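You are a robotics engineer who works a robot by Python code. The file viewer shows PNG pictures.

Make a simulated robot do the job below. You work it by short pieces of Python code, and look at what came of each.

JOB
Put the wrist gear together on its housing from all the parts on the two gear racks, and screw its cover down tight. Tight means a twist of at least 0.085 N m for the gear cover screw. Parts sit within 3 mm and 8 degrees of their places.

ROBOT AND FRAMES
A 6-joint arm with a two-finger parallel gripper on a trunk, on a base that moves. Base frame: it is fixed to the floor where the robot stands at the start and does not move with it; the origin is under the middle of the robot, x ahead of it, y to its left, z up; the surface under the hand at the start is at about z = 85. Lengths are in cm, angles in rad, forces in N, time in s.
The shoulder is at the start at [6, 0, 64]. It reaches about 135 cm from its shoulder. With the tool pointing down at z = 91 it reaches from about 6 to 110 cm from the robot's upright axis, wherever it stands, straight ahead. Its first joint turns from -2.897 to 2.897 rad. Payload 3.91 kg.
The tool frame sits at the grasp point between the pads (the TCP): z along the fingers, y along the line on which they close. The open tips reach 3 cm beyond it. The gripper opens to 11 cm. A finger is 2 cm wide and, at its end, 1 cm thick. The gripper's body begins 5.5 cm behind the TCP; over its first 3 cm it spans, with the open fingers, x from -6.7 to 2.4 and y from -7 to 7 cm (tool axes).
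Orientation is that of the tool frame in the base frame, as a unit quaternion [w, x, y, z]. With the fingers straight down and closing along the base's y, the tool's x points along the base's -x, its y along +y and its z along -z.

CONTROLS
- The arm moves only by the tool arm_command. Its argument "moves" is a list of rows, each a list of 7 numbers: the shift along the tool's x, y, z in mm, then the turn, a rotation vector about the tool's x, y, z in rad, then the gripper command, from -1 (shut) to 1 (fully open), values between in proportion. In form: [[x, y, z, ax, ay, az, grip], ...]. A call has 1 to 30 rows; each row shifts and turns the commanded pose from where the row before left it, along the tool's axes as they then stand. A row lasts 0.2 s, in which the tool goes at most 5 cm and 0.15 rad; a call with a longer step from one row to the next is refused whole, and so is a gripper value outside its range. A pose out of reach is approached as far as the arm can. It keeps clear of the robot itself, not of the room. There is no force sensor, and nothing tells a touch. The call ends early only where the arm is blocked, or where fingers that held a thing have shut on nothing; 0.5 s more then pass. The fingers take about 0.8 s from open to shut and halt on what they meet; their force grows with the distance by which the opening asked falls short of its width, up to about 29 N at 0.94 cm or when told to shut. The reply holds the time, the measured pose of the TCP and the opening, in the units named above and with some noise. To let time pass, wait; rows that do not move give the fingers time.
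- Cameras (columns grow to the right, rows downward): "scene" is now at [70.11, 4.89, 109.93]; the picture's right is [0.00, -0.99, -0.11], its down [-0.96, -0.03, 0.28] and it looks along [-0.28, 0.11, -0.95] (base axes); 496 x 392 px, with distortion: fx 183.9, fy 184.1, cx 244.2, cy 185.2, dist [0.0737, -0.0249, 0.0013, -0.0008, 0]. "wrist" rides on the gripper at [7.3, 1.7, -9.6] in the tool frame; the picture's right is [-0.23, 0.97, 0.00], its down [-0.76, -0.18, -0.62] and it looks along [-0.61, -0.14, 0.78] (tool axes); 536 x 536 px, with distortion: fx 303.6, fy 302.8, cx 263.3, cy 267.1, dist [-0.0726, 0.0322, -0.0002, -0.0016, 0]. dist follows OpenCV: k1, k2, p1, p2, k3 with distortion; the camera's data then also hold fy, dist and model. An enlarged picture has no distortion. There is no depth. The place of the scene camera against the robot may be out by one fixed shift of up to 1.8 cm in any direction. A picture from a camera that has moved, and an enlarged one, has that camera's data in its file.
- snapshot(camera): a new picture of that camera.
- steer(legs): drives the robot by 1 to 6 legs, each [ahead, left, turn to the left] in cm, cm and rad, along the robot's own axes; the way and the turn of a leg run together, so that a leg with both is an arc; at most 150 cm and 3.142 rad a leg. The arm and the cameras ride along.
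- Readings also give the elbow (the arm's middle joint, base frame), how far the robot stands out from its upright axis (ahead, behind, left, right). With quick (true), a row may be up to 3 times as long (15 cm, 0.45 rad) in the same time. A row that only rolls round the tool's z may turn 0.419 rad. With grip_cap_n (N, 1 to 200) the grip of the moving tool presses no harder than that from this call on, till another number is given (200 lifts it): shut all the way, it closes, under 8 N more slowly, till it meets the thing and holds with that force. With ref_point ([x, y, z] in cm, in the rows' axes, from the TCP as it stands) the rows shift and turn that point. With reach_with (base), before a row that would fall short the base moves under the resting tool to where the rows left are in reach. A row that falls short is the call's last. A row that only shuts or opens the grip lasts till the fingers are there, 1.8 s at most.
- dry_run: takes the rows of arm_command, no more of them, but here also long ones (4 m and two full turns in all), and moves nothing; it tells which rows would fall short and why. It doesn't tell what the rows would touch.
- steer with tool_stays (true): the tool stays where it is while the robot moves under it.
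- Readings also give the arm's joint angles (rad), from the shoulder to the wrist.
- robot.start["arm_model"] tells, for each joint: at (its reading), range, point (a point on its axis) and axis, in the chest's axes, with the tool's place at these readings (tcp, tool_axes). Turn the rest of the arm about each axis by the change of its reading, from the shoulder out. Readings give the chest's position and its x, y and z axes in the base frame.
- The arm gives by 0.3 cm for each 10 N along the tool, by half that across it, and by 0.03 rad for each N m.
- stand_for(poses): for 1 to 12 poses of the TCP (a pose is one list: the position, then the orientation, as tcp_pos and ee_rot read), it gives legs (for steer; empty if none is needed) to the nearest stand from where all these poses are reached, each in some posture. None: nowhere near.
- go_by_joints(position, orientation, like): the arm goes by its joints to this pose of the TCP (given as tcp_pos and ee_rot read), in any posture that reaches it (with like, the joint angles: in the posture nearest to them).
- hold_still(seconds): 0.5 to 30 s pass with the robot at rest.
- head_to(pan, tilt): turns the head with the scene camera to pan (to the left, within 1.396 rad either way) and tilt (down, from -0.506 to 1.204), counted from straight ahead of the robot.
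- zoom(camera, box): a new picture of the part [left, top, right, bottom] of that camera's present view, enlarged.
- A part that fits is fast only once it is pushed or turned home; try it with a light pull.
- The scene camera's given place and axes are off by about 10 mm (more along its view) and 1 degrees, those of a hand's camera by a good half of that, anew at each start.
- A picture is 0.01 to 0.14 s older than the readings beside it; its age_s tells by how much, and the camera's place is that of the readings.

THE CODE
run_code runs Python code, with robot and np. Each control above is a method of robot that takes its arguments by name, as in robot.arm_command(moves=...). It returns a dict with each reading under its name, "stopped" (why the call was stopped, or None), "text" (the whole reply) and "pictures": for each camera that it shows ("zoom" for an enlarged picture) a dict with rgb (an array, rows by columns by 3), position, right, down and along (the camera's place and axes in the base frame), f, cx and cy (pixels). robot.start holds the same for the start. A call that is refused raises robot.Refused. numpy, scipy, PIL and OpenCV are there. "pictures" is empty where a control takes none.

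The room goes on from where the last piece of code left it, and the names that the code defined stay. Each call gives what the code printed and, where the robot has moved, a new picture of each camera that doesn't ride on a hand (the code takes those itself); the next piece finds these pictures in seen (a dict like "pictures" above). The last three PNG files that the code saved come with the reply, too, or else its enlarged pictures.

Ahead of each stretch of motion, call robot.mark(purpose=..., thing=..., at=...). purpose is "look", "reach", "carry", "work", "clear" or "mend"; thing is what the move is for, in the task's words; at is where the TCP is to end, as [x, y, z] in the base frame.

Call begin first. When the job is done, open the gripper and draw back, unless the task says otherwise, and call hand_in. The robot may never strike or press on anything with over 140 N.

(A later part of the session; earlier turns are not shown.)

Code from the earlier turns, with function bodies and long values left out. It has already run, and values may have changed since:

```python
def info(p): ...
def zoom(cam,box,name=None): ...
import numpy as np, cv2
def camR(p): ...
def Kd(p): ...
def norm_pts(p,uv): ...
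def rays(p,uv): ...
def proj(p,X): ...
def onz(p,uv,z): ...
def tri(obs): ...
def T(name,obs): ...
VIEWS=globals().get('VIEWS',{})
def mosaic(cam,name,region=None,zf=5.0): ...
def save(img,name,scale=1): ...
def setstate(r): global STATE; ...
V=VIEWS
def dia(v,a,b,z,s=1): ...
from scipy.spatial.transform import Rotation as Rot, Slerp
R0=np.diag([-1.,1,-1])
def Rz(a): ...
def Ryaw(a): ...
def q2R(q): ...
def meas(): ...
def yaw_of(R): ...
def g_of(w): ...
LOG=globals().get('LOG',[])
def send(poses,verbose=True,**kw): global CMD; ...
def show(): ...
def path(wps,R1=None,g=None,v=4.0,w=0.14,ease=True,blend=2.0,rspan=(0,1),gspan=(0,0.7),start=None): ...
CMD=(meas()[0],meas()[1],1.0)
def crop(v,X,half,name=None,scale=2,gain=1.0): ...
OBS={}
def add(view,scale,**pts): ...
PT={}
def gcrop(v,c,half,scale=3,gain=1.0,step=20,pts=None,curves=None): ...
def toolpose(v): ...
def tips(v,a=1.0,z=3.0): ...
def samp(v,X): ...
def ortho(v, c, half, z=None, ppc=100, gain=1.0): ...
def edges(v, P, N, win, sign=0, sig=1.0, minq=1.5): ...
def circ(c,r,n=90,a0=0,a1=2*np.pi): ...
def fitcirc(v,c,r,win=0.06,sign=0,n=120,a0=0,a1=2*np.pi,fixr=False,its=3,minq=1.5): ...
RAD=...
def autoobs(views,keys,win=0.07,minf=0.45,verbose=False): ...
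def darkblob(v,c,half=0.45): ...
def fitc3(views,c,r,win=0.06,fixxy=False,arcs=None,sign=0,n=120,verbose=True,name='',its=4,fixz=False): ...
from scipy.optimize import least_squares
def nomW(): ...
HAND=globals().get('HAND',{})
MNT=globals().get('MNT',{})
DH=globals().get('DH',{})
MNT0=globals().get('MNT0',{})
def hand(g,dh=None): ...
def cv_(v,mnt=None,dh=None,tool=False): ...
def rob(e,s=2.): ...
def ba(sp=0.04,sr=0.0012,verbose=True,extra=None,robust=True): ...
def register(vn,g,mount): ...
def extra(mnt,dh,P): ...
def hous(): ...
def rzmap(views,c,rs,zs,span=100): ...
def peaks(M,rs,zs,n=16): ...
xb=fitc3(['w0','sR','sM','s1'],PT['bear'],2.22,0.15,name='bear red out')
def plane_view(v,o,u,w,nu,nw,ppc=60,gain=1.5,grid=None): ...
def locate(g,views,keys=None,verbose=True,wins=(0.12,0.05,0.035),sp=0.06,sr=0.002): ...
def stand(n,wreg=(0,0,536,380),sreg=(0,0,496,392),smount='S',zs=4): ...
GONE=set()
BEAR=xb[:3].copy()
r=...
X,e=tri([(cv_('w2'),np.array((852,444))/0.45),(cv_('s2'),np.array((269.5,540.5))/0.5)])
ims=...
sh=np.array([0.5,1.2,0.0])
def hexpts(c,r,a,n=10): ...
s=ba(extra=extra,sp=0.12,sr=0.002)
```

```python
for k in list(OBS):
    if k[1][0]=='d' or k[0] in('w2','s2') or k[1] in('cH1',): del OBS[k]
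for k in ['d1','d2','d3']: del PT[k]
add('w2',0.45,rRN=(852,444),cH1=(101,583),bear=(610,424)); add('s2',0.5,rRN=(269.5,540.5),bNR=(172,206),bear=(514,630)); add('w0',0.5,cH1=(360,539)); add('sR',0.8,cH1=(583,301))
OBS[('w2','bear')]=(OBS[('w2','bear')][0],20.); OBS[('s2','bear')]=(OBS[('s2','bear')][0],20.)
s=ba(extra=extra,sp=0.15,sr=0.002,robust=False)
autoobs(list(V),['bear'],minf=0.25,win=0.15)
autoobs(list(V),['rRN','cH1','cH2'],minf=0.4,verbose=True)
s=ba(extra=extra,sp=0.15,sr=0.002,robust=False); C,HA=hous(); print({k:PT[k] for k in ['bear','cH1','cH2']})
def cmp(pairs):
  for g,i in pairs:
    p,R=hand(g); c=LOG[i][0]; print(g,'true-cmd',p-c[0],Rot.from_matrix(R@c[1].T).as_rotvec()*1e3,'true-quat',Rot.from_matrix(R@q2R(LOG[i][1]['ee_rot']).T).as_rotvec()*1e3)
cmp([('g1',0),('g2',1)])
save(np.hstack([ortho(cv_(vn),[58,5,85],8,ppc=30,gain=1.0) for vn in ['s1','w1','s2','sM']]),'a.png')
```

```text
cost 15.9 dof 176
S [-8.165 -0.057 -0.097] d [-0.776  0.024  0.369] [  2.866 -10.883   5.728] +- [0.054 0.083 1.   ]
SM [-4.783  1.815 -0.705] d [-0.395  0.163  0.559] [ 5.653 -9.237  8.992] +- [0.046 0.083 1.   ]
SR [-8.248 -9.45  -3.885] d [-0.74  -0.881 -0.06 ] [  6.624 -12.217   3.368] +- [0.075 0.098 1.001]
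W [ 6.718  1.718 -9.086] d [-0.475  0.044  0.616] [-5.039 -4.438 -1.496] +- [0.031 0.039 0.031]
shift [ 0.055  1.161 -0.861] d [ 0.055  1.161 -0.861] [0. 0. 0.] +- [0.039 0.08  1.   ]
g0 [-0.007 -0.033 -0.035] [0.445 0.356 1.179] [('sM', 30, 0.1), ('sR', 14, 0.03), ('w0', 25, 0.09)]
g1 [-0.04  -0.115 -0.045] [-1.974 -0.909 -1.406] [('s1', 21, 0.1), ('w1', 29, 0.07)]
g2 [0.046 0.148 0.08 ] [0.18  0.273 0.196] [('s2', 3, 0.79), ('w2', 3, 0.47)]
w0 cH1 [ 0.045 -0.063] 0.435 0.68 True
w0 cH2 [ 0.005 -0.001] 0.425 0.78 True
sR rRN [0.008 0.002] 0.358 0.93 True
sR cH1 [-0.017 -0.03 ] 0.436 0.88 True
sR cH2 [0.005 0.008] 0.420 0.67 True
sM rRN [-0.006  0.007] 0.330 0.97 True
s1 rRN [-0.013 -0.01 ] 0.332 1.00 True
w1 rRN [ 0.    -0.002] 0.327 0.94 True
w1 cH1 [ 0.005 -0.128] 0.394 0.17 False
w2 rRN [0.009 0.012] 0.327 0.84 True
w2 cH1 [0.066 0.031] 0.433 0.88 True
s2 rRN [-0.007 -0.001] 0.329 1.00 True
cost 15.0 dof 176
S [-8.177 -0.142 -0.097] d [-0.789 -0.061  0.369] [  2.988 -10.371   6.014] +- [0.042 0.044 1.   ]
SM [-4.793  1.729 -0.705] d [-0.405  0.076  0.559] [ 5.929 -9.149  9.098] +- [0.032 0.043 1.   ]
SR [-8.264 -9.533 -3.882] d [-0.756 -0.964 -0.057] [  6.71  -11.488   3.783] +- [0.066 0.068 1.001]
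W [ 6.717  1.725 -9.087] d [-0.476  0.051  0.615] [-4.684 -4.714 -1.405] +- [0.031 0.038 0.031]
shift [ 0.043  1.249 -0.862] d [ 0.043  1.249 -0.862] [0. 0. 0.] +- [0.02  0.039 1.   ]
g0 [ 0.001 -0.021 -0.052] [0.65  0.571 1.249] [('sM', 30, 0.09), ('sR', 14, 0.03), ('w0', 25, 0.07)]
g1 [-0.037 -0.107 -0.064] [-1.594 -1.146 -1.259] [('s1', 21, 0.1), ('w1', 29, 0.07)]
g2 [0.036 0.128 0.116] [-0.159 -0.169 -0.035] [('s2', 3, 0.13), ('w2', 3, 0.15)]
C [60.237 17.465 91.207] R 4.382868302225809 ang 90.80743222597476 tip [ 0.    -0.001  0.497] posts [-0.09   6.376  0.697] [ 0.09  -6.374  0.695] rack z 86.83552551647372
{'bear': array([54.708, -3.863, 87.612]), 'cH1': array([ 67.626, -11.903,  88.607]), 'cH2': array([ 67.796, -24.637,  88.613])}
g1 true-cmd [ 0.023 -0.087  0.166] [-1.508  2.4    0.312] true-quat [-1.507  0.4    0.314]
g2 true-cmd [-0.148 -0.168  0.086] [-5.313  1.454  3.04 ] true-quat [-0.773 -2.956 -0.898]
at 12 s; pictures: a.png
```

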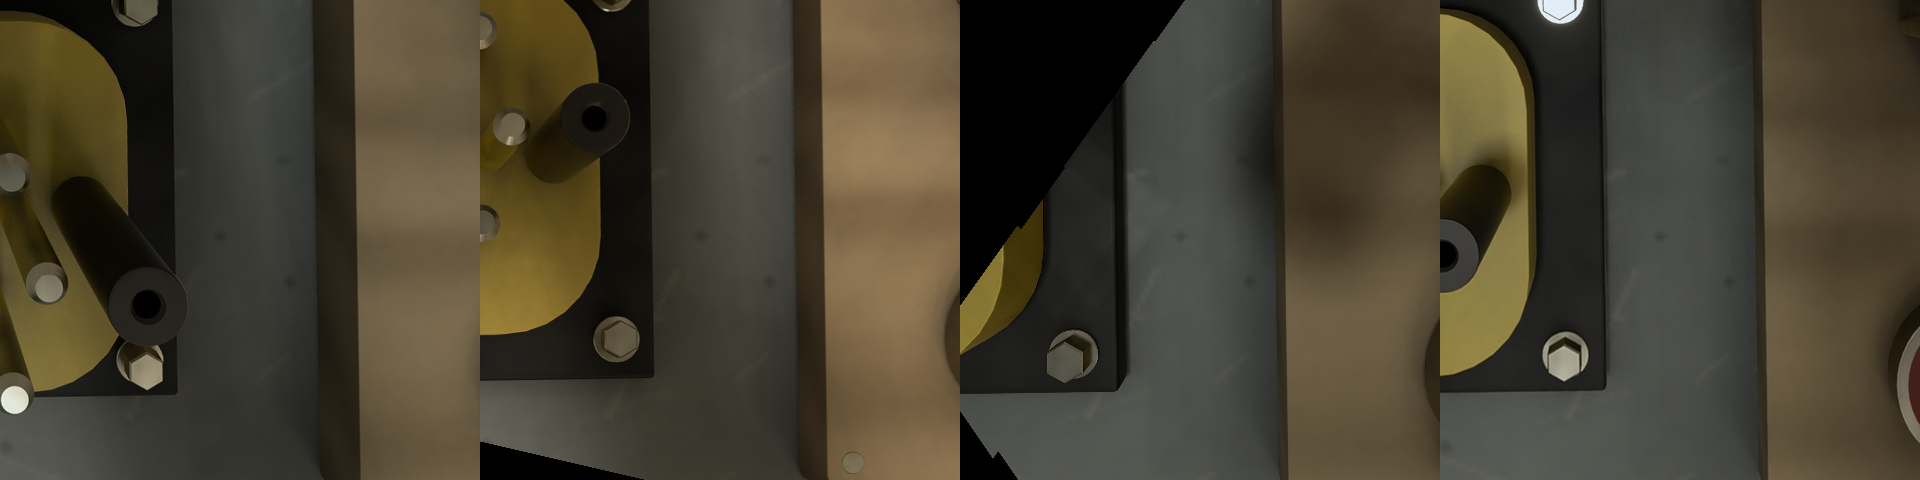

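```python
open('fit.py','w').write('''
def hidden(vn,P):
    v=VIEWS[vn]; p,R=hand(v['group']); o=R.T@(cv_(vn)['position']-p); Q=(P-p)@R; w=v['state']['grip_width']/2; d=Q-o
    out=np.zeros(len(P),bool)
    B=[([-2.6,-8,-9],[2.5,8,-5.4])]
    for s in(1,-1):
        for th,z0,z1 in[(1.06,0,3.05),(1.56,-6,0.3)]:
            a,b=sorted([s*(w-0.06),s*(w+th)]); B.append(([-1.05,a,z0],[1.05,b,z1]))
    for lo,hi in B:
        with np.errstate(all='ignore'): t1=(np.array(lo)-o)/d; t2=(np.array(hi)-o)/d
        tn=np.minimum(t1,t2).max(1); tf=np.maximum(t1,t2).min(1); out|=(tn<tf)&(tn<1)&(tf>0)
    return out
def mcat(*ms): return np.concatenate([m[0] for m in ms]),np.concatenate([m[1] for m in ms])
def fitmodel(views,fn,x0,sig,wins=(0.15,0.08,0.04,0.025,0.02),minq=1.2,name='',verbose=True,mask=None,sign=0):
    """fn(x,vn)->(P,N) world points and in-plane normals"""
    x=np.array(x0,float); x0=x.copy(); sig=np.array(sig,float); cams={vn:cv_(vn) for vn in views}
    for it,win in enumerate(wins):
        data=[]
        for vn,v in cams.items():
            P,N=fn(x,vn); o,q=edges(v,P,N,win,sign,minq=minq); vis=~hidden(vn,P)&((P-v['position'])@v['along']>1)
            if mask is not None: vis&=mask(vn,P)
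            k=(q>0)&vis
            if not k.any(): continue
            T=np.cross(N,[0,0,1.]); T[np.linalg.norm(T,axis=1)<0.5]=np.cross(v['along'],[0,0,1.])
            u=proj(v,(P+N*o[:,None])[k]); t=proj(v,(P+T*0.01)[k])-proj(v,P[k]); t/=np.linalg.norm(t,axis=1,keepdims=True)
            ppc=v['f']/np.median((P[k]-v['position'])@v['along'])
            data.append((vn,k,u,np.c_[-t[:,1],t[:,0]],ppc,vis.sum()))
        fs=max(win/5,0.004)
        def f(y,raw=False):
            res=[((proj(cams[vn],fn(y,vn)[0][k])-u)*n).sum(1)/ppc for vn,k,u,n,ppc,_ in data]
            if raw: return res
            return np.r_[rob(np.concatenate(res),fs)/0.01,(y-x0)/sig]
        s=least_squares(f,x,x_scale=np.minimum(sig,0.05),method='lm'); x=s.x
    res=f(x,True); sd=np.sqrt(np.diag(np.linalg.inv(s.jac.T@s.jac)))
    fitmodel.inl=sum((np.abs(e)<0.01).sum() for e in res)/sum(d[5] for d in data); fitmodel.sd=sd
    if verbose: print(name,np.round(x,4).tolist(),'sd',np.round(sd,4).tolist(),'inl',{d[0]:'%d/%d'%((np.abs(e)<0.01).sum(),d[5]) for d,e in zip(data,res)})
    return x
def poseR(x): return Rot.from_rotvec([x[3],x[4],0]).as_matrix()@Rz(x[5])
def place(m,x): R=poseR(x); return m[0]@R.T+x[:3],m[1]@R.T
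def fitpose(views,m,x0,sig=(0.5,0.5,0.5,0.03,0.03,0.2),**kw): return fitmodel(views,lambda x,vn:place(m,x),x0,sig,**kw)
def aim(g,p,R):
    """commanded pose that should bring the true pose seen at stand g to (p,R)"""
    pt,Rt=hand(g); pc,Rc,_=CMDAT[g]
    Q=Rc@Rt.T
    return pc+(np.array(p)-pt),Q@R
''')
exec(open('fit.py').read())
s=open('st.py').read().replace("g='g%s'%n;","g='g%s'%n; CMDAT[g]=CMD;"); open('st.py','w').write(s); exec(s)
CMDAT={'g2':CMD,'g1':LOG[0][0]}
for k in ['rRF','rRN','rLF','rLN']: RAD[k]=0.34
xb=fitmodel(['w0','sM','s1','w2','s2'],lambda x,vn:mcat(circ(x[:3],x[3]),circ(x[:3],x[4])),np.r_[PT['bear'],2.235,1.685],[1]*5,name='bearing')
M_BEAR=mcat(circ([0,0,0],xb[3],120),circ([0,0,0],xb[4],120))
BEAR=xb[:3].copy()
YB=np.radians(54.8)
p,R=aim('g2',[BEAR[0],BEAR[1],BEAR[2]-0.42+3],Ryaw(YB))
r=send(path([p],R,v=1.6))
g,vs=stand(3,(150,120,420,380),None)
x=fitpose(vs,M_BEAR,np.r_[BEAR,0,0,0],name='bearing seen',wins=(0.25,0.12,0.05,0.03,0.02)); p,R=hand(g); print('in tool',R.T@(x[:3]-p))
save(V['w3']['rgb'],'a.png',0.6)
```

```text
bearing [54.7084, -3.8628, 87.6108, 2.2369, 1.6868] sd [0.0007, 0.0008, 0.001, 0.0007, 0.0007] inl {'w0': '170/180', 'sM': '180/180', 's1': '171/180', 'w2': '177/180', 's2': '179/180'}
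t 13.5 tcp [54.9  -3.94 90.61] err [ 0.044 -0.246  0.505] yaw 0.9577 roterr [-0.007 -0.004  0.004] grip 6.69
bearing seen [54.287, -4.3121, 88.9864, 0.0055, -0.0086, -0.0953] sd [0.0323, 0.0271, 0.0726, 0.0077, 0.0081, 0.1972] inl {'w3': '19/240'}
in tool [0.659 0.293 1.622]
at 14 s; pictures: scene, a.png
```

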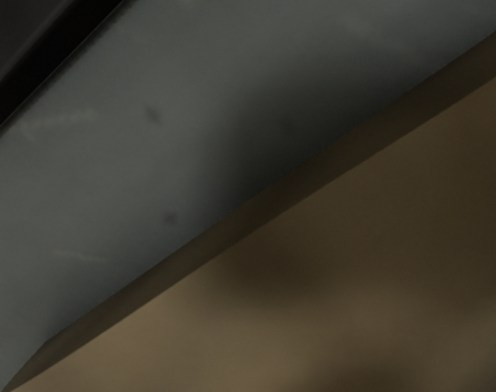

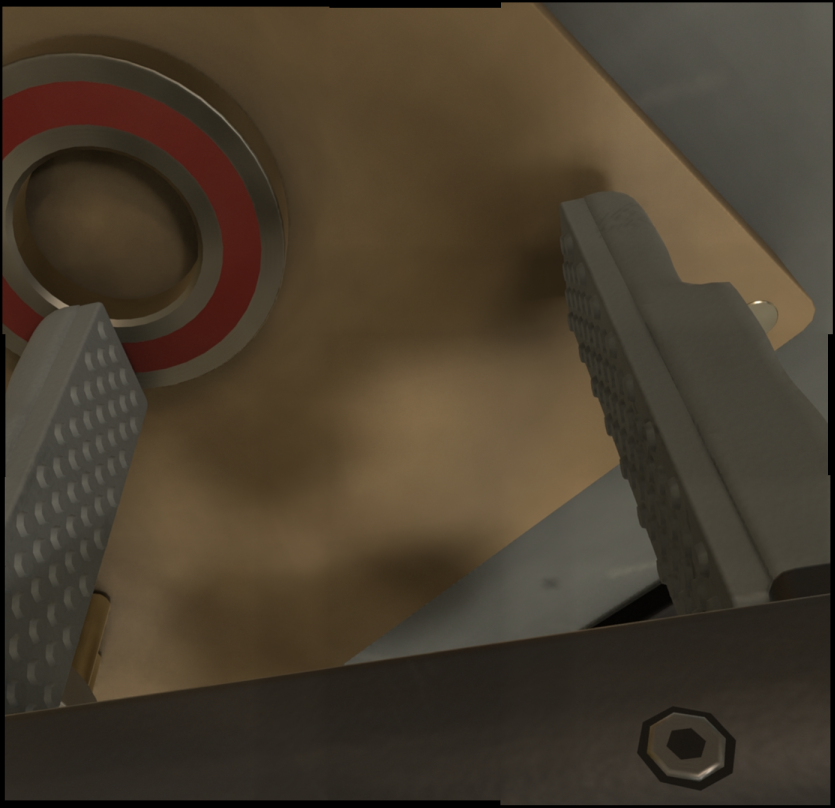

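```python
print(r['text'])
g,vs=stand(3,(0,0,536,400),None)
v=cv_('w3'); print('screw',proj(v,PT['rRN']))
print(fitcirc(v,PT['rRN'],0.34,0.2))
def redring(vn,c,half=7):
    im=ortho(cv_(vn),c,half,ppc=30).astype(float); m=(im[...,0]>1.9*im[...,1])&(im[...,0]>35)
    yy,xx=np.mgrid[-70:71,-70:71]; rr=np.hypot(xx,yy)/30; K=((rr>1.69)&(rr<2.23)).astype(np.float32)
    s=cv2.filter2D(m.astype(np.float32),-1,K); i,j=np.unravel_index(s.argmax(),s.shape); n=(im.shape[0]-1)/2
    return np.array([c[0]-(i-n)/30,c[1]-(j-n)/30,c[2]])
c=redring('w3',BEAR); print(c,c-BEAR)
x=fitpose(vs,M_BEAR,np.r_[c,0,0,0],name='bearing seen'); p,R=hand(g); print('in tool',R.T@(x[:3]-p))
save(V['w3']['rgb'],'a.png',0.45)
```

```text
time: 13.5
tcp_pos: [54.9, -3.94, 90.61]
ee_rot: [0.002, -0.461, 0.888, -0.002]
grip_width: 6.69
joint angles: [0.08, -0.161, 0.0, 2.037, 0.0, 1.258, -1.038]
elbow: [0.9, 0.48, 123.15]
joints allow a turn about the tool's z of: [4.014, -1.92]
robot x, y, heading: [-0.02, 0.09, 0.002]
stands out: [64.3, 30.5, 30.5, 30.5]
chest position: [6.17, 0.02, 63.94]
chest axes: [[1.0, 0.0, -0.0017], [0.0, 1.0, 0.0], [0.0017, 0.0, 1.0]]
head pan, tilt: [0.0, 0.288]
screw [[2058.56  1172.874]]
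(array([50.863,  1.481, 86.844]), np.float64(0.3521990836748011), np.float64(0.44166666666666665))
[56.292 -7.179 87.611] [ 1.583 -3.317  0.   ]
bearing seen [56.3167, -7.1628, 87.5945, 0.0001, 0.0016, -0.0] sd [0.0043, 0.0013, 0.008, 0.0022, 0.0024, 0.2] inl {'w3': '207/207'}
in tool [ 1.829 -3.001  3.023]
at 14 s; pictures: a.png
```

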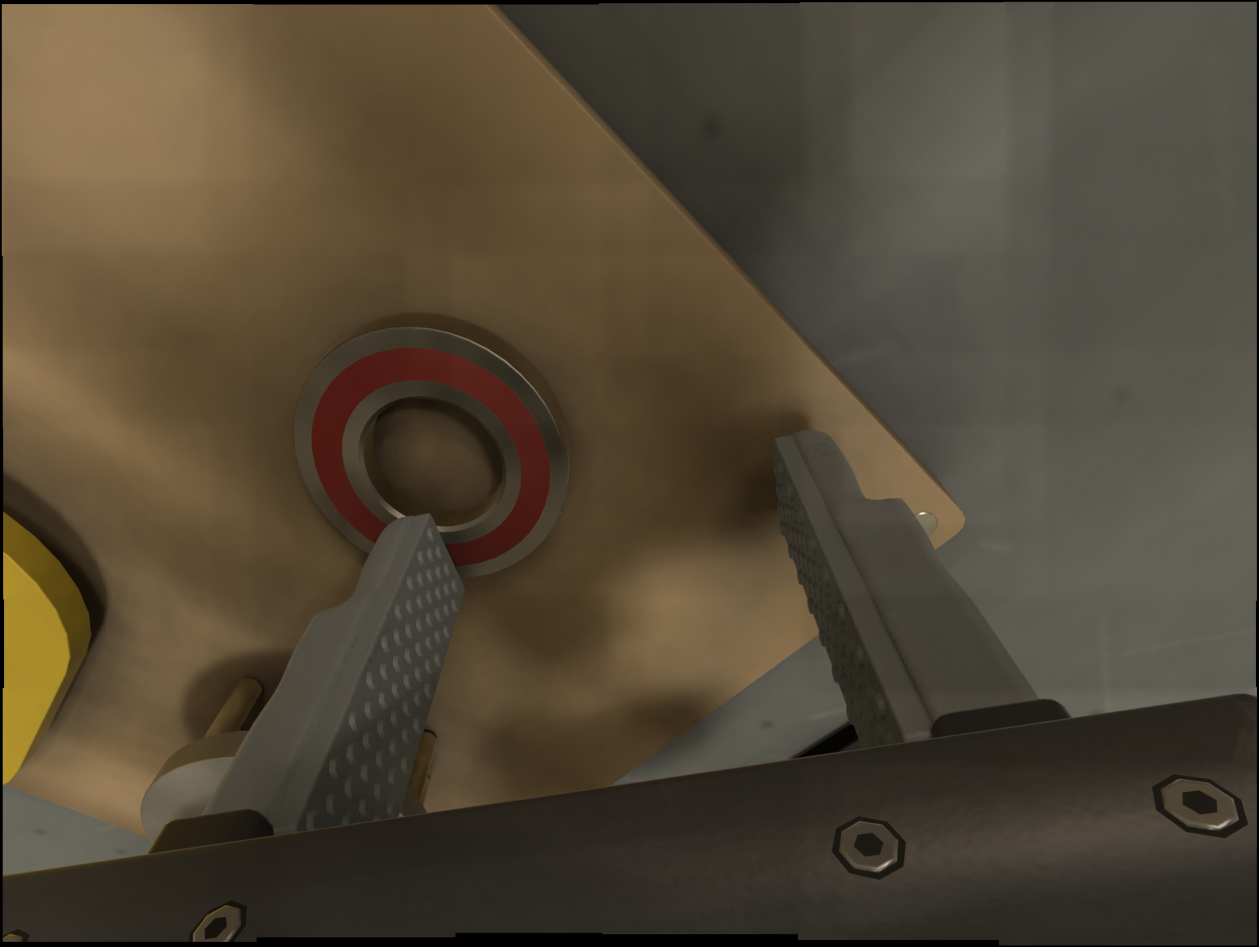

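```python
o=fitcirc(cv_('w3'),PT['rRN'],0.335,0.2,fixr=True); d=PT['rRN']-o[0]; print(d)
BEAR=x[:3]+d; BEAR[2]=87.61; print(BEAR); GONE.add('bear')
robot.mark(purpose='mend',thing='bearing',at=[BEAR[0],BEAR[1],90.2])
YP=np.radians(68)
p,R=aim('g2',[BEAR[0],BEAR[1],91.3],Ryaw(YP))
r=send(path([[CMD[0][0],CMD[0][1],91.9],p+[0,0,0.5],p],R,v=1.5,blend=0.8,rspan=(0.25,1)))
g,vs=stand(4,(120,110,440,340),None)
c=redring('w4',BEAR); x=fitpose(vs,M_BEAR,np.r_[c,0,0,0],name='bearing seen'); p,R=hand(g); print('in tool',R.T@(x[:3]-p))
save(V['w4']['rgb'],'a.png',0.5)
```

```text
[-0.045  0.112  0.   ]
[56.271 -7.051 87.61 ]
t 15.0 tcp [56.38 -6.84 91.39] err [-0.039  0.043  0.176] yaw 1.1838 roterr [ 0.001 -0.001 -0.   ] grip 6.71
bearing seen [58.0517, -12.8784, 87.619, 0.0032, -0.004, 0.0] sd [0.0249, 0.0068, 0.0613, 0.0094, 0.0078, 0.1999] inl {'w4': '93/240'}
in tool [ 4.966 -3.849  3.741]
at 15 s; pictures: scene, a.png
```

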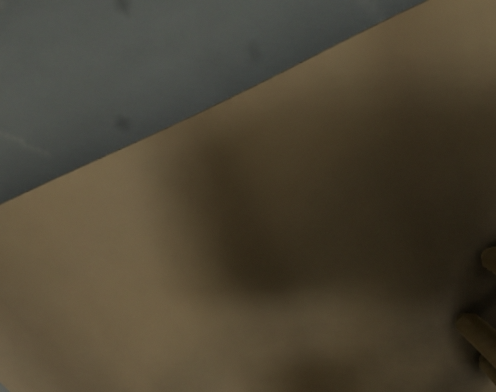

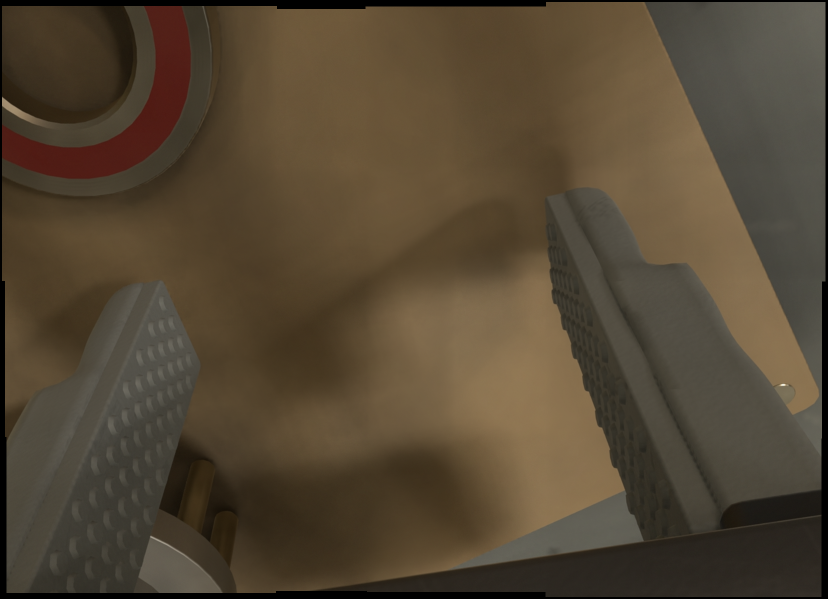

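```python
g,vs=stand(4,(0,0,536,400),None)
c=redring('w4',[57,-12,87.61]); x=fitpose(vs,M_BEAR,np.r_[c,0,0,0],name='bearing seen'); p,R=hand(g); print('in tool',R.T@(x[:3]-p))
print(robot.snapshot(camera='wrist')['text'])
save(V['w4']['rgb'],'a.png',0.5)
```

```text
bearing seen [58.0366, -12.8824, 87.6581, 0.0015, 0.0002, -0.0] sd [0.0029, 0.0011, 0.0071, 0.0021, 0.0022, 0.2] inl {'w4': '240/240'}
in tool [ 4.975 -3.837  3.702]
taken
at 15 s; pictures: a.png
```

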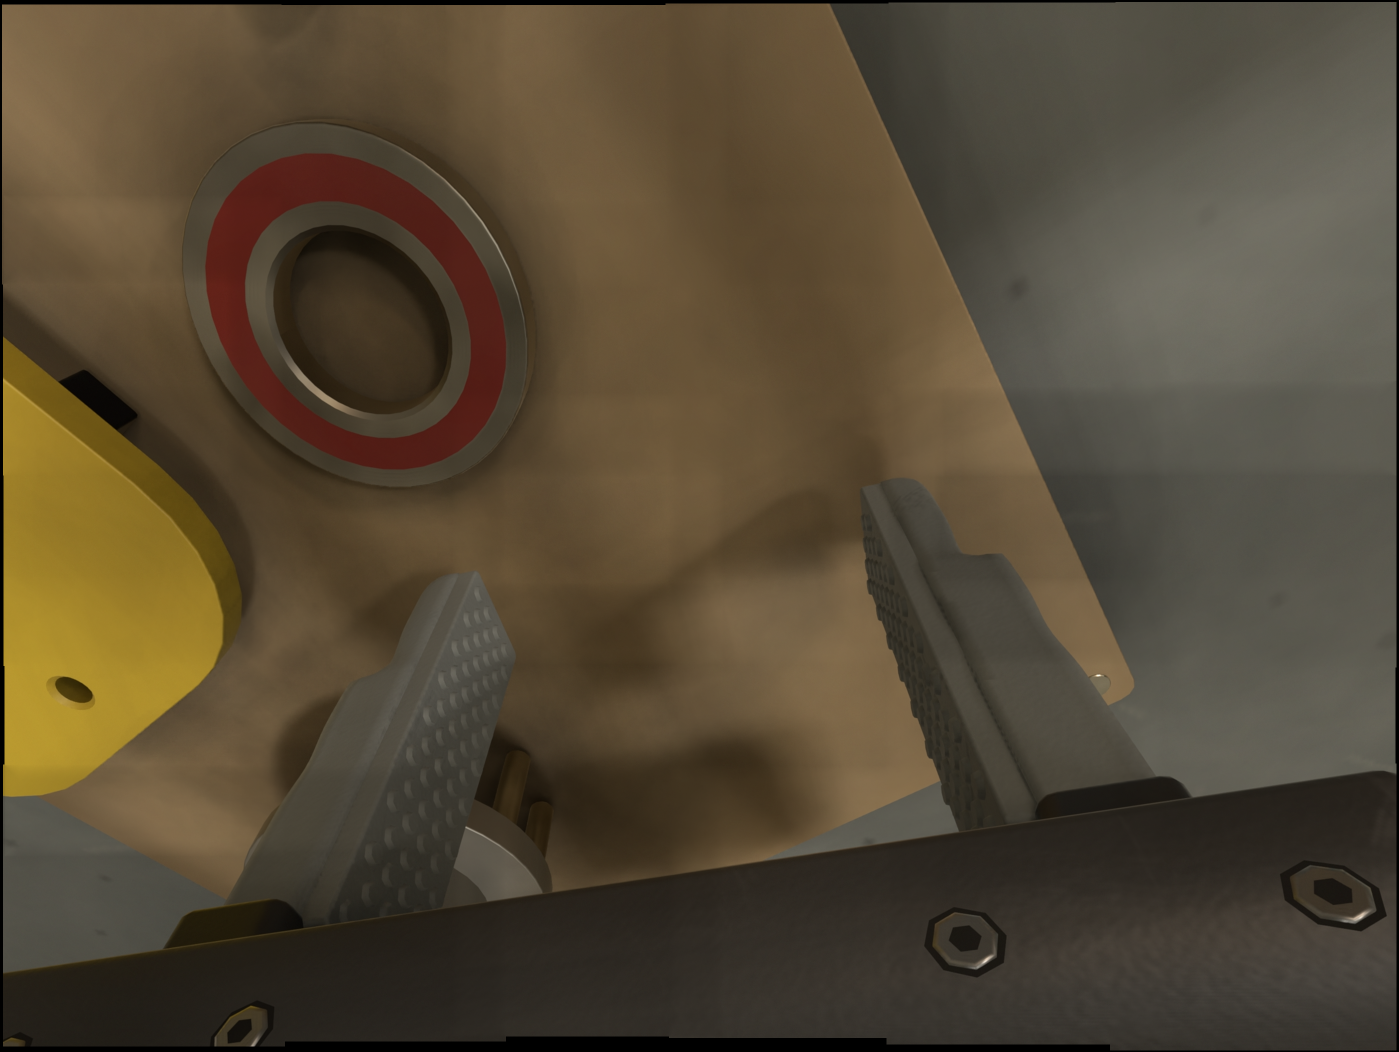

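```python
r=setstate(robot.hold_still(seconds=1.0)); show()
g,vs=stand(5,(40,20,470,340),None)
c=redring('w5',[57,-12,87.61]); x=fitpose(vs,M_BEAR,np.r_[c,0,0,0],name='bearing seen'); p,R=hand(g); print('in tool',R.T@(x[:3]-p))
save(np.hstack([gcrop(cv_(vn),(1950,1280),380,0.8,1.3,100) for vn in ['w3','w4','w5']]),'a.png')
```

```text
t 16.0 tcp [56.35 -6.88 91.41] err [-0.069  0.003  0.196] yaw 1.1810 roterr [-0.001 -0.001 -0.003] grip 6.71
bearing seen [58.0412, -12.8757, 87.652, 0.0009, 0.0001, -0.0] sd [0.0029, 0.0011, 0.0071, 0.0021, 0.0021, 0.2] inl {'w5': '240/240'}
in tool [ 4.912 -3.856  3.733]
at 16 s; pictures: scene, a.png
```

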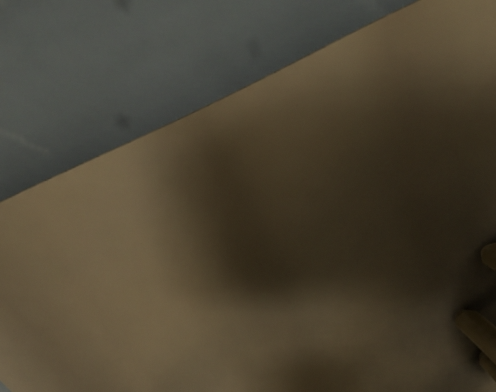

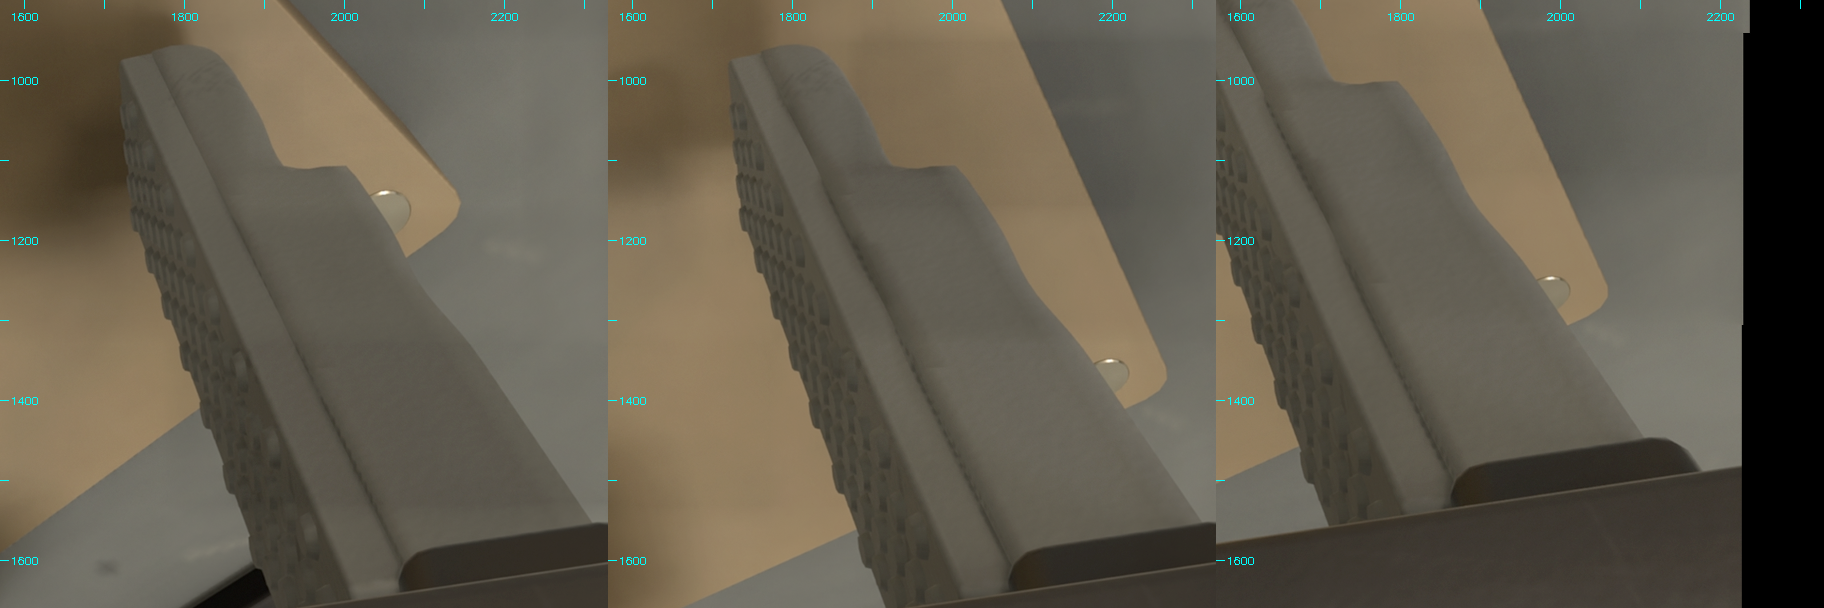

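```python
def gortho(vn,c,half,ppc=50,gain=1.3,step=1.0,curves=None):
    im=ortho(cv_(vn),c,half,ppc=ppc,gain=gain).copy(); n=(im.shape[0]-1)/2
    if step:
        xs=np.arange(np.ceil((c[0]-half)/step)*step,c[0]+half,step); ys=np.arange(np.ceil((c[1]-half)/step)*step,c[1]+half,step)
        for X in xs:
            for Y in ys: cv2.circle(im,(int(round(n-(Y-c[1])*ppc)),int(round(n-(X-c[0])*ppc))),1,(0,255,255),-1)
            cv2.putText(im,'%g'%round(X,2),(2,int(n-(X-c[0])*ppc)+4),0,0.35,(0,255,255),1)
        for Y in ys: cv2.putText(im,'%g'%round(Y,2),(int(n-(Y-c[1])*ppc)-10,10),0,0.35,(0,255,255),1)
    if curves is not None:
        v=cv_(vn)
        for Cv in curves:
            for q in onz(v,proj(v,Cv),c[2]): cv2.circle(im,(int(round((n-(q[1]-c[1])*ppc)*16)),int(round((n-(q[0]-c[0])*ppc)*16))),12,(0,255,0),-1,cv2.LINE_AA,4)
    return im
save(np.hstack([gortho('w4',[61,-13,88.6],7),gortho('sR',[61,-13,88.6],7)]),'a.png')
save(np.hstack([gortho('w4',[61,-13,87.6],7),gortho('w0',[66,-18,88.6],10,35)]),'b.png')
```

```text
at 16 s; pictures: a.png, b.png
```

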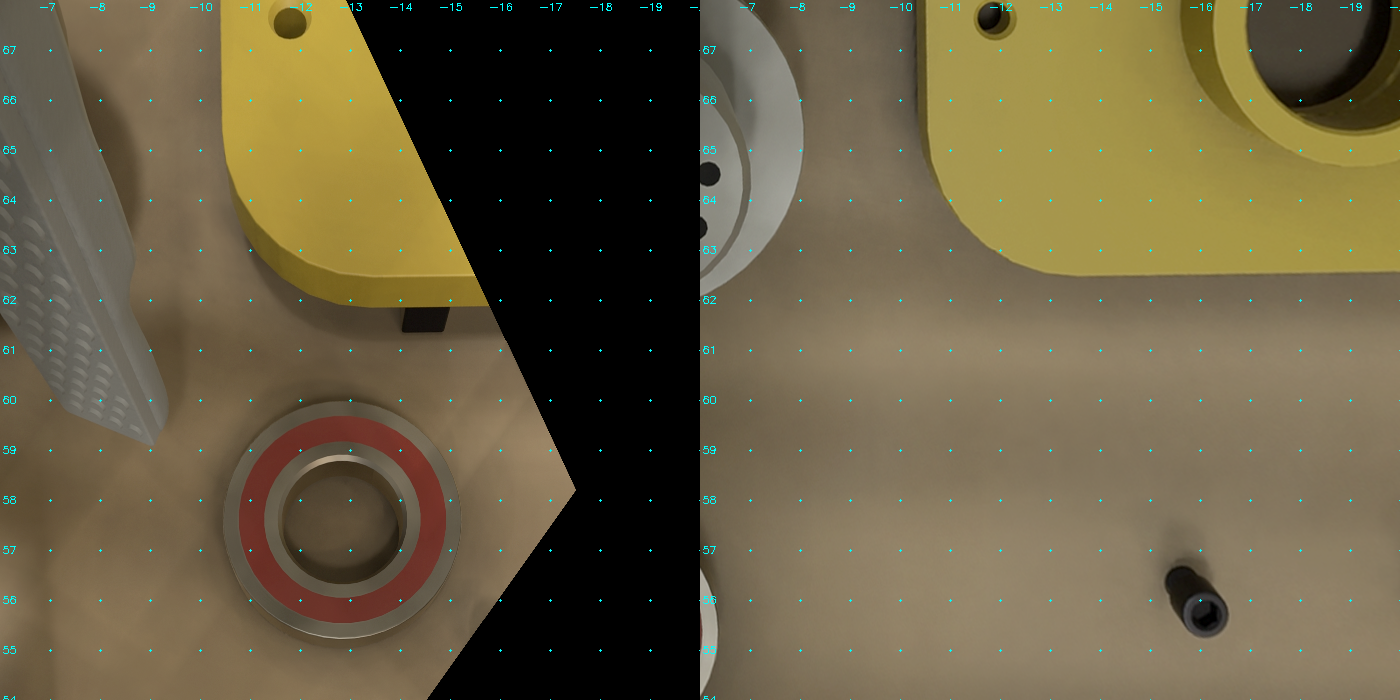

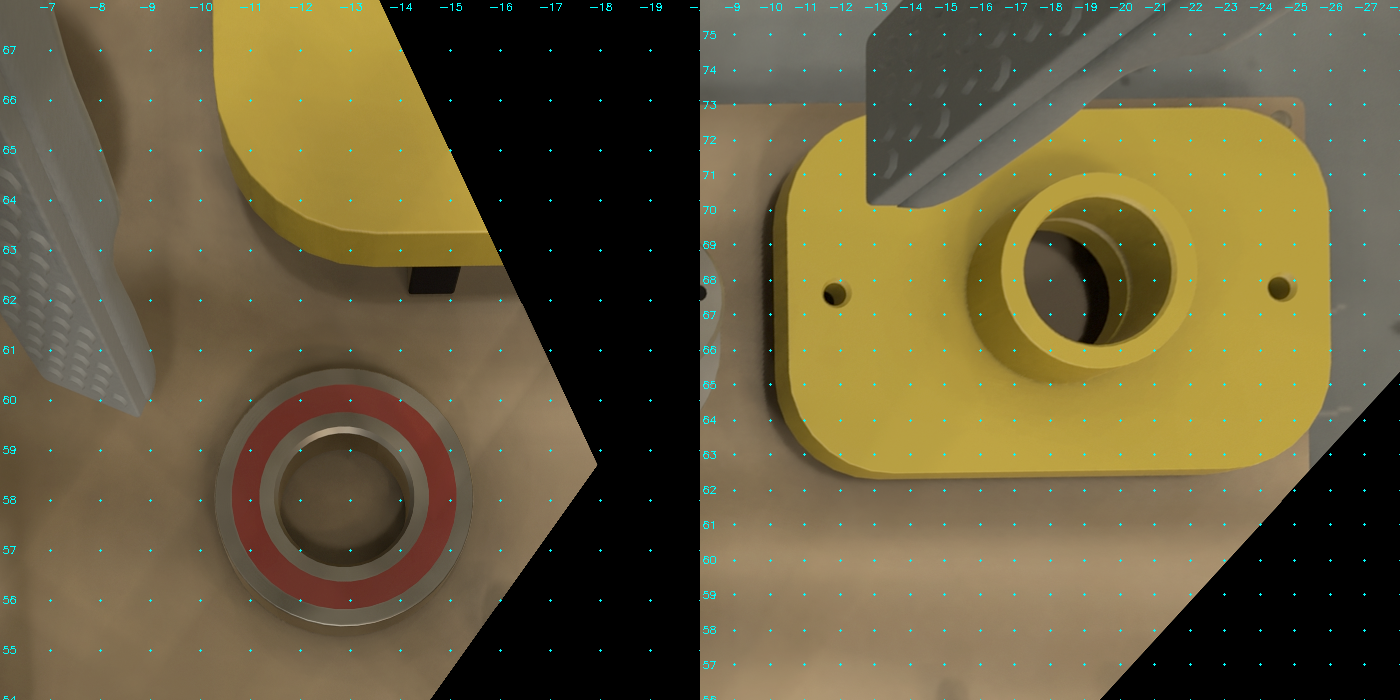

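```python
BEAR=x[:3].copy(); YP=np.radians(86)
robot.mark(purpose='mend',thing='bearing',at=[BEAR[0],BEAR[1],90.2])
p,R=aim('g5',[BEAR[0]-0.03,BEAR[1],BEAR[2]-0.42+3.02],Ryaw(YP))
a=path([p+[0,0,1.5]],R,g_of(5.9),v=2.0,gspan=(0,0.4)); b=path([p],v=0.6,start=a[-1])
r=send(a+b+[b[-1]]*2)
g,vs=stand(6,(150,130,410,340),None)
c=redring('w6',BEAR); x=fitpose(vs,M_BEAR,np.r_[c,0,0,0],name='bearing seen'); p,R=hand(g); print('in tool',R.T@(x[:3]-p))
save(V['w6']['rgb'],'a.png',0.5)
```

```text
t 18.8 tcp [ 58.01 -13.13  90.21] err [-0.07  -0.252  0.154] yaw 1.5058 roterr [ 0. -0.  0.] grip 5.96
bearing seen [58.118, -13.0954, 87.5975, 0.0, -0.0008, -0.0] sd [0.0019, 0.0039, 0.0074, 0.0019, 0.0021, 0.2] inl {'w6': '224/240'}
in tool [-0.039 -0.095  2.613]
at 19 s; pictures: scene, a.png
```

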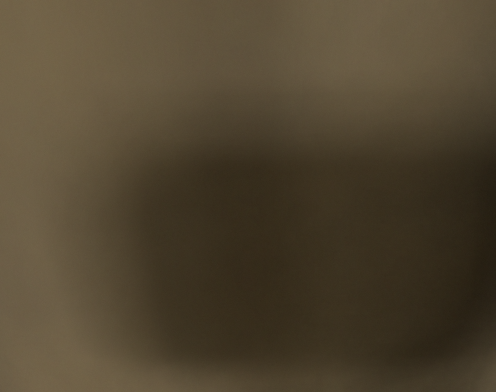

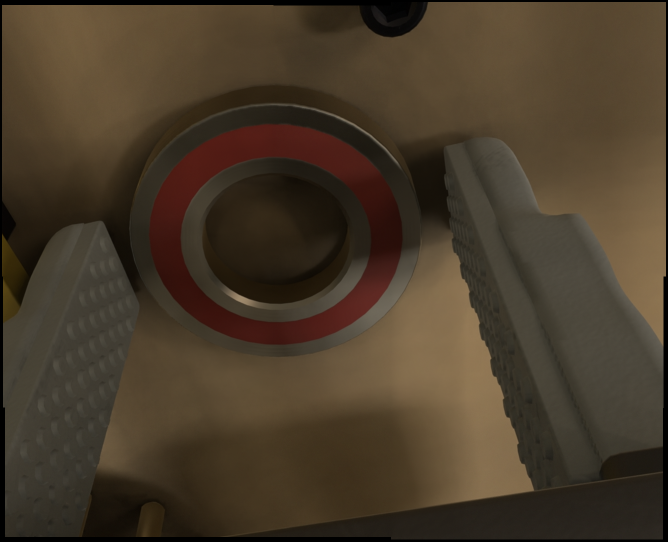

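```python
def hold(n=1,g=None,start=None):
    p,R,g0=CMD if start is None else start
    return [(p,R,g0 if g is None else g)]*n
robot.mark(purpose='reach',thing='bearing',at=[BEAR[0],BEAR[1],90.2])
r=send(hold(1,-1.),grip_cap_n=15)
C,HA=hous(); YB=HA-np.pi/2+np.radians(54)
robot.mark(purpose='carry',thing='bearing',at=[C[0],C[1],91.4])
OFF=np.array([0.03,0.08,-0.15])   # commanded minus true
QOFF=Rot.from_rotvec([0.002,-0.002,-0.001]).as_matrix()
a=path([[CMD[0][0],CMD[0][1],97],[58.3,0,97.5],np.r_[C[:2],97.2]+OFF,np.r_[C[:2],95.6]+OFF],QOFF@Ryaw(YB),v=3.0,blend=3,rspan=(0.45,0.95))
r=send(a+hold(2,start=a[-1]))
g,vs=stand(7,(60,60,480,360),(0,100,496,392)); save(V['w7']['rgb'],'a.png',0.5); save(V['s7']['rgb'],'b.png',0.5)
```

```text
t 19.7 tcp [ 57.99 -13.13  90.15] err [-0.09  -0.252  0.094] yaw 1.5058 roterr [ 0.002 -0.002  0.   ] grip 5.17
C [60.237 17.465 91.207] R 4.382868302225809 ang 90.80743222597476 tip [ 0.    -0.001  0.497] posts [-0.09   6.376  0.697] [ 0.09  -6.374  0.695] rack z 86.83552551647372
t 24.4 tcp [60.2  17.47 95.68] err [-0.067 -0.075  0.23 ] yaw 0.9541 roterr [-0.003 -0.001 -0.001] grip 5.14
at 24 s; pictures: scene, a.png, b.png
```

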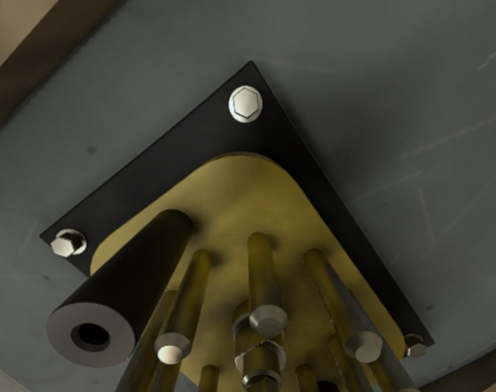

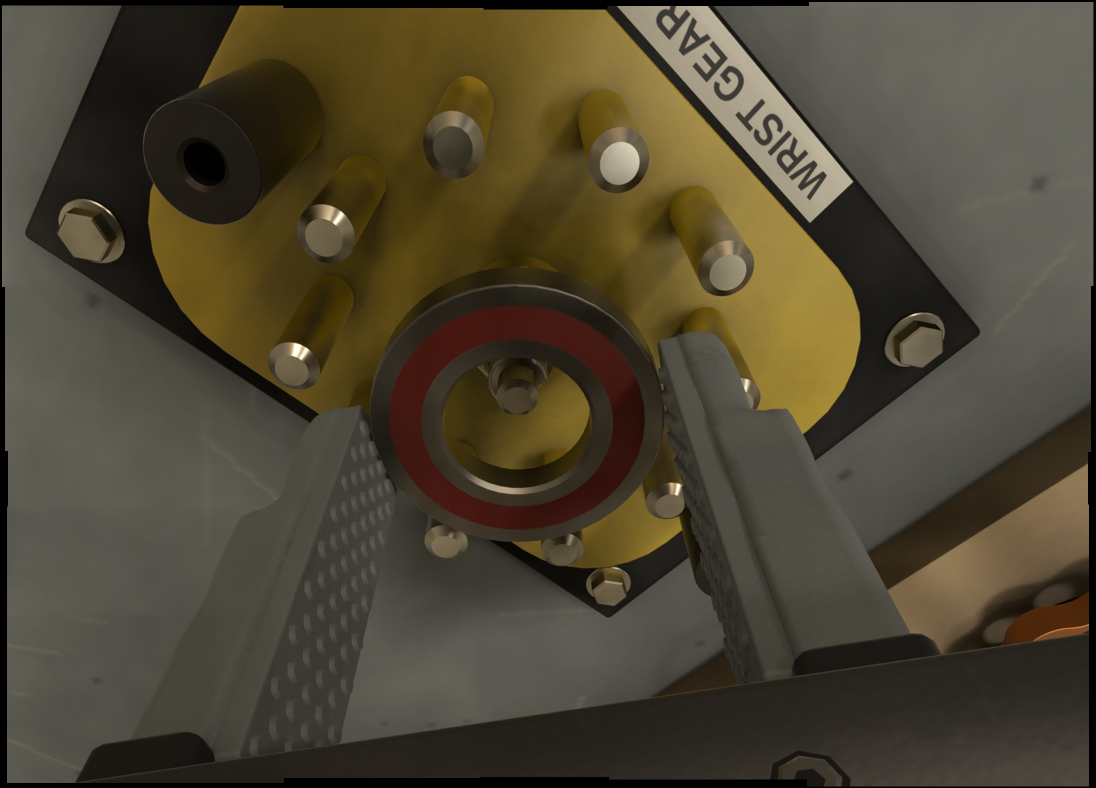

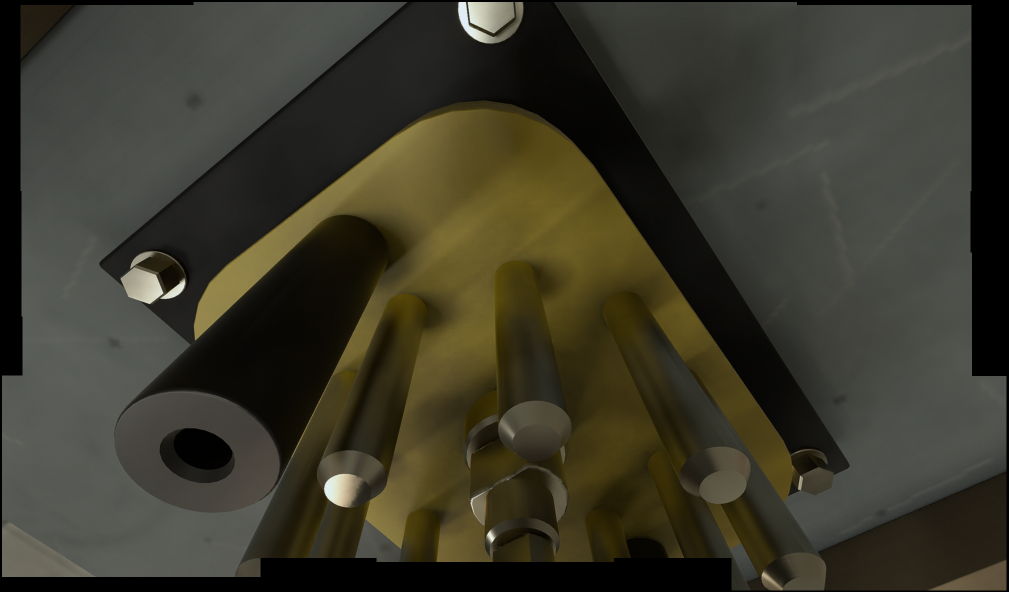

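```python
def register(vn,g,mount):
    v=V[vn]; v['group']=g; v['mount']=mount
    if v['cam']=='wrist': HAND[g]=(CMDAT[g][0]-OFF,QOFF.T@CMDAT[g][1])
    if mount not in MNT:
        p,R=HAND[g]; MNT0[mount]=np.r_[R.T@(v['position']-p),Rot.from_matrix(R.T@camR(v)).as_rotvec()]; MNT[mount]=MNT0[mount].copy()
def rebase(g):
    p,R=hand(g); HAND[g]=(CMDAT[g][0]-OFF,QOFF.T@CMDAT[g][1]); DH[g]=np.r_[p-HAND[g][0],Rot.from_matrix(R@HAND[g][1].T).as_rotvec()]
register('w7','g7','W')
def hmodel(vn,skip=()):
    o=cv_(vn)['position']; ms=[]
    for i in range(10):
        c=PT['p%d'%i]; a=np.arctan2(o[1]-c[1],o[0]-c[0])
        ms+=[circ(c,RAD['p0'],24)]
    for k in ['postL','postR']:
        c=PT[k]; ms+=[circ(c,RAD[k],24)]
    if 'tip' not in GONE: ms+=[circ(PT['tip'],RAD['tip'],24)]
    return mcat(*ms)
def coarse(vn,m,rng=0.3,step=0.04):
    # best image shift of a world model by edge strength, returned as a world xy shift
    v=cv_(vn); P,N=m; k=~hidden(vn,P); P,N=P[k],N[k]; t=np.arange(-rng,rng+1e-6,step)
    D=np.stack(np.meshgrid(t,t,[0.],indexing='ij'),-1).reshape(-1,3)
    a,_=samp(v,(P+N*0.025)[None]+D[:,None]); b,_=samp(v,(P-N*0.025)[None]+D[:,None])
    sc=np.sqrt(np.abs(np.log(a.clip(0)+10)-np.log(b.clip(0)+10)).sum(2)).mean(1); return D[sc.argmax()]
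HK=['p%d'%i for i in range(10)]+['tip','postL','postR']
def loc(g,vs,keys=HK,verbose=True):
    DH[g]=np.zeros(6); DH[g][:3]=-coarse(vs[0],hmodel(vs[0]))
    locate(g,vs[:1],keys,verbose=False,wins=(0.06,0.04),sp=0.2,sr=0.005); locate(g,vs,keys,wins=(0.06,0.035),sp=0.2,sr=0.005,verbose=verbose)
loc('g7',vs)
CMDAT['g0']=(np.array([62.65,3.54,109.36]),q2R([0,0,1,0.001]),1.)
for gg in ['g0','g1','g2']: rebase(gg)
s=ba(extra=extra,sp=0.07,sr=0.002); C,HA=hous()
def intool(g,x):
    p,R=hand(g); return R.T@(x[:3]-p),R.T@poseR(x)
def held0(g,t,Rt=None):
    p,R=hand(g)
    if Rt is None: return np.r_[p+R@t,0,0,0]
    M=R@Rt; z=M[:,2]; rv=np.cross([0,0,1],z); Y=Rot.from_rotvec(rv).as_matrix().T@M
    return np.r_[p+R@t,rv[:2],np.arctan2(Y[1,0],Y[0,0])]
x=fitpose(['w7'],M_BEAR,held0('g7',np.array([0,0,2.6])),name='bearing'); print(intool('g7',x)[0],x[:3]-C)
```

```text
g7 dh [-0.103 -0.008  0.008] [-2.216 -5.521 -2.871]
  w7 {'p0': 0.3, 'p2': 0.4, 'p3': 0.3, 'p4': 0.3, 'p5': 0.4, 'p6': 0.2, 'p8': 0.2, 'p9': 0.3, 'tip': 0.2, 'postR': 0.6}
  s7 {'p0': 0.2, 'p8': 1.3, 'p9': 0.8, 'postL': 1.5}
cost 22.3 dof 204
S [-8.158 -0.137 -0.051] d [-0.769 -0.056  0.415] [ 4.446 -8.704  7.291] +- [0.033 0.025 0.982]
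SM [-4.774  1.738 -0.647] d [-0.386  0.086  0.617] [ 8.496 -8.365 10.565] +- [0.026 0.026 0.981]
SR [-8.215 -9.519 -3.871] d [-0.707 -0.95  -0.046] [  8.291 -11.532   6.434] +- [0.059 0.054 0.983]
W [ 6.723  1.773 -9.066] d [-0.47   0.099  0.636] [-3.521 -7.976 -1.258] +- [0.026 0.031 0.026]
shift [ 0.043  1.249 -0.795] d [ 0.043  1.249 -0.795] [0. 0. 0.] +- [0.011 0.017 0.981]
g0 [ 0.049  0.08  -0.146] [ 0.337 -0.862  0.169] [('sM', 30, 0.09), ('sR', 14, 0.07), ('w0', 25, 0.12)]
g1 [ 0.07 -0.01  0.05] [ 1.733 -0.198  0.194] [('s1', 21, 0.2), ('w1', 29, 0.11)]
g2 [-0.07  -0.055  0.017] [-0.84   0.343  1.325] [('s2', 3, 0.15), ('w2', 3, 0.22)]
g7 [-0.05  -0.016  0.079] [-1.122 -2.225 -1.607] [('s7', 4, 0.1), ('w7', 10, 0.09)]
C [60.264 17.46  91.298] R 4.371490405672741 ang 90.79293211330011 tip [-0.    -0.001  0.495] posts [-0.088  6.356  0.697] [ 0.087 -6.358  0.696] rack z 86.95295950657302
bearing [60.1467, 17.3818, 93.0977, -0.0005, -0.0003, -0.0] sd [0.0035, 0.003, 0.0082, 0.002, 0.0021, 0.2] inl {'w7': '240/240'}
[0.08  0.001 2.582] [-0.117 -0.079  1.8  ]
at 24 s; pictures: none, as the robot has not moved
```

```python
def aimobj(g,x,xt):
    """commanded pose that brings the held object from pose x (seen at stand g) to pose xt"""
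    p,R=hand(g); Q=poseR(xt)@poseR(x).T
    return aim(g,xt[:3]+Q@(p-x[:3]),Q@R)
xt=np.r_[C[0],C[1],91.42-2.582,x[3],x[4],0]
p,R=aimobj('g7',x,xt)
a=path([np.r_[p[:2],p[2]+2.5],p],R,v=0.8); r=send(a+hold(2,start=a[-1]))
g,vs=stand(8,(80,90,470,370),None); loc(g,vs)
x=fitpose(vs,M_BEAR,held0(g,np.array([0.08,0,2.58])),name='bearing'); print(intool(g,x)[0],x[:3]-C)
save(V[vs[0]]['rgb'],'a.png',0.5)
```

```text
t 26.3 tcp [60.3  17.41 91.39] err [-0.084 -0.214  0.2  ] yaw 0.9541 roterr [-0.002  0.002 -0.001] grip 5.14
g8 dh [-0.028 -0.108  0.155] [ 0.078 -0.515 -1.089]
  w8 {'p0': 0.1, 'p2': 0.2, 'p3': 0.1, 'p4': 0.1, 'p5': 0.1, 'p6': 0.1, 'p8': 0.1, 'p9': 0.1, 'tip': 0.3, 'postR': 0.1}
bearing [60.2795, 17.3707, 88.9114, 0.0163, -0.0085, 0.0] sd [0.0036, 0.0031, 0.0082, 0.0027, 0.0039, 0.1985] inl {'w8': '221/240'}
[0.081 0.001 2.584] [ 0.016 -0.09  -2.387]
at 26 s; pictures: scene, a.png
```

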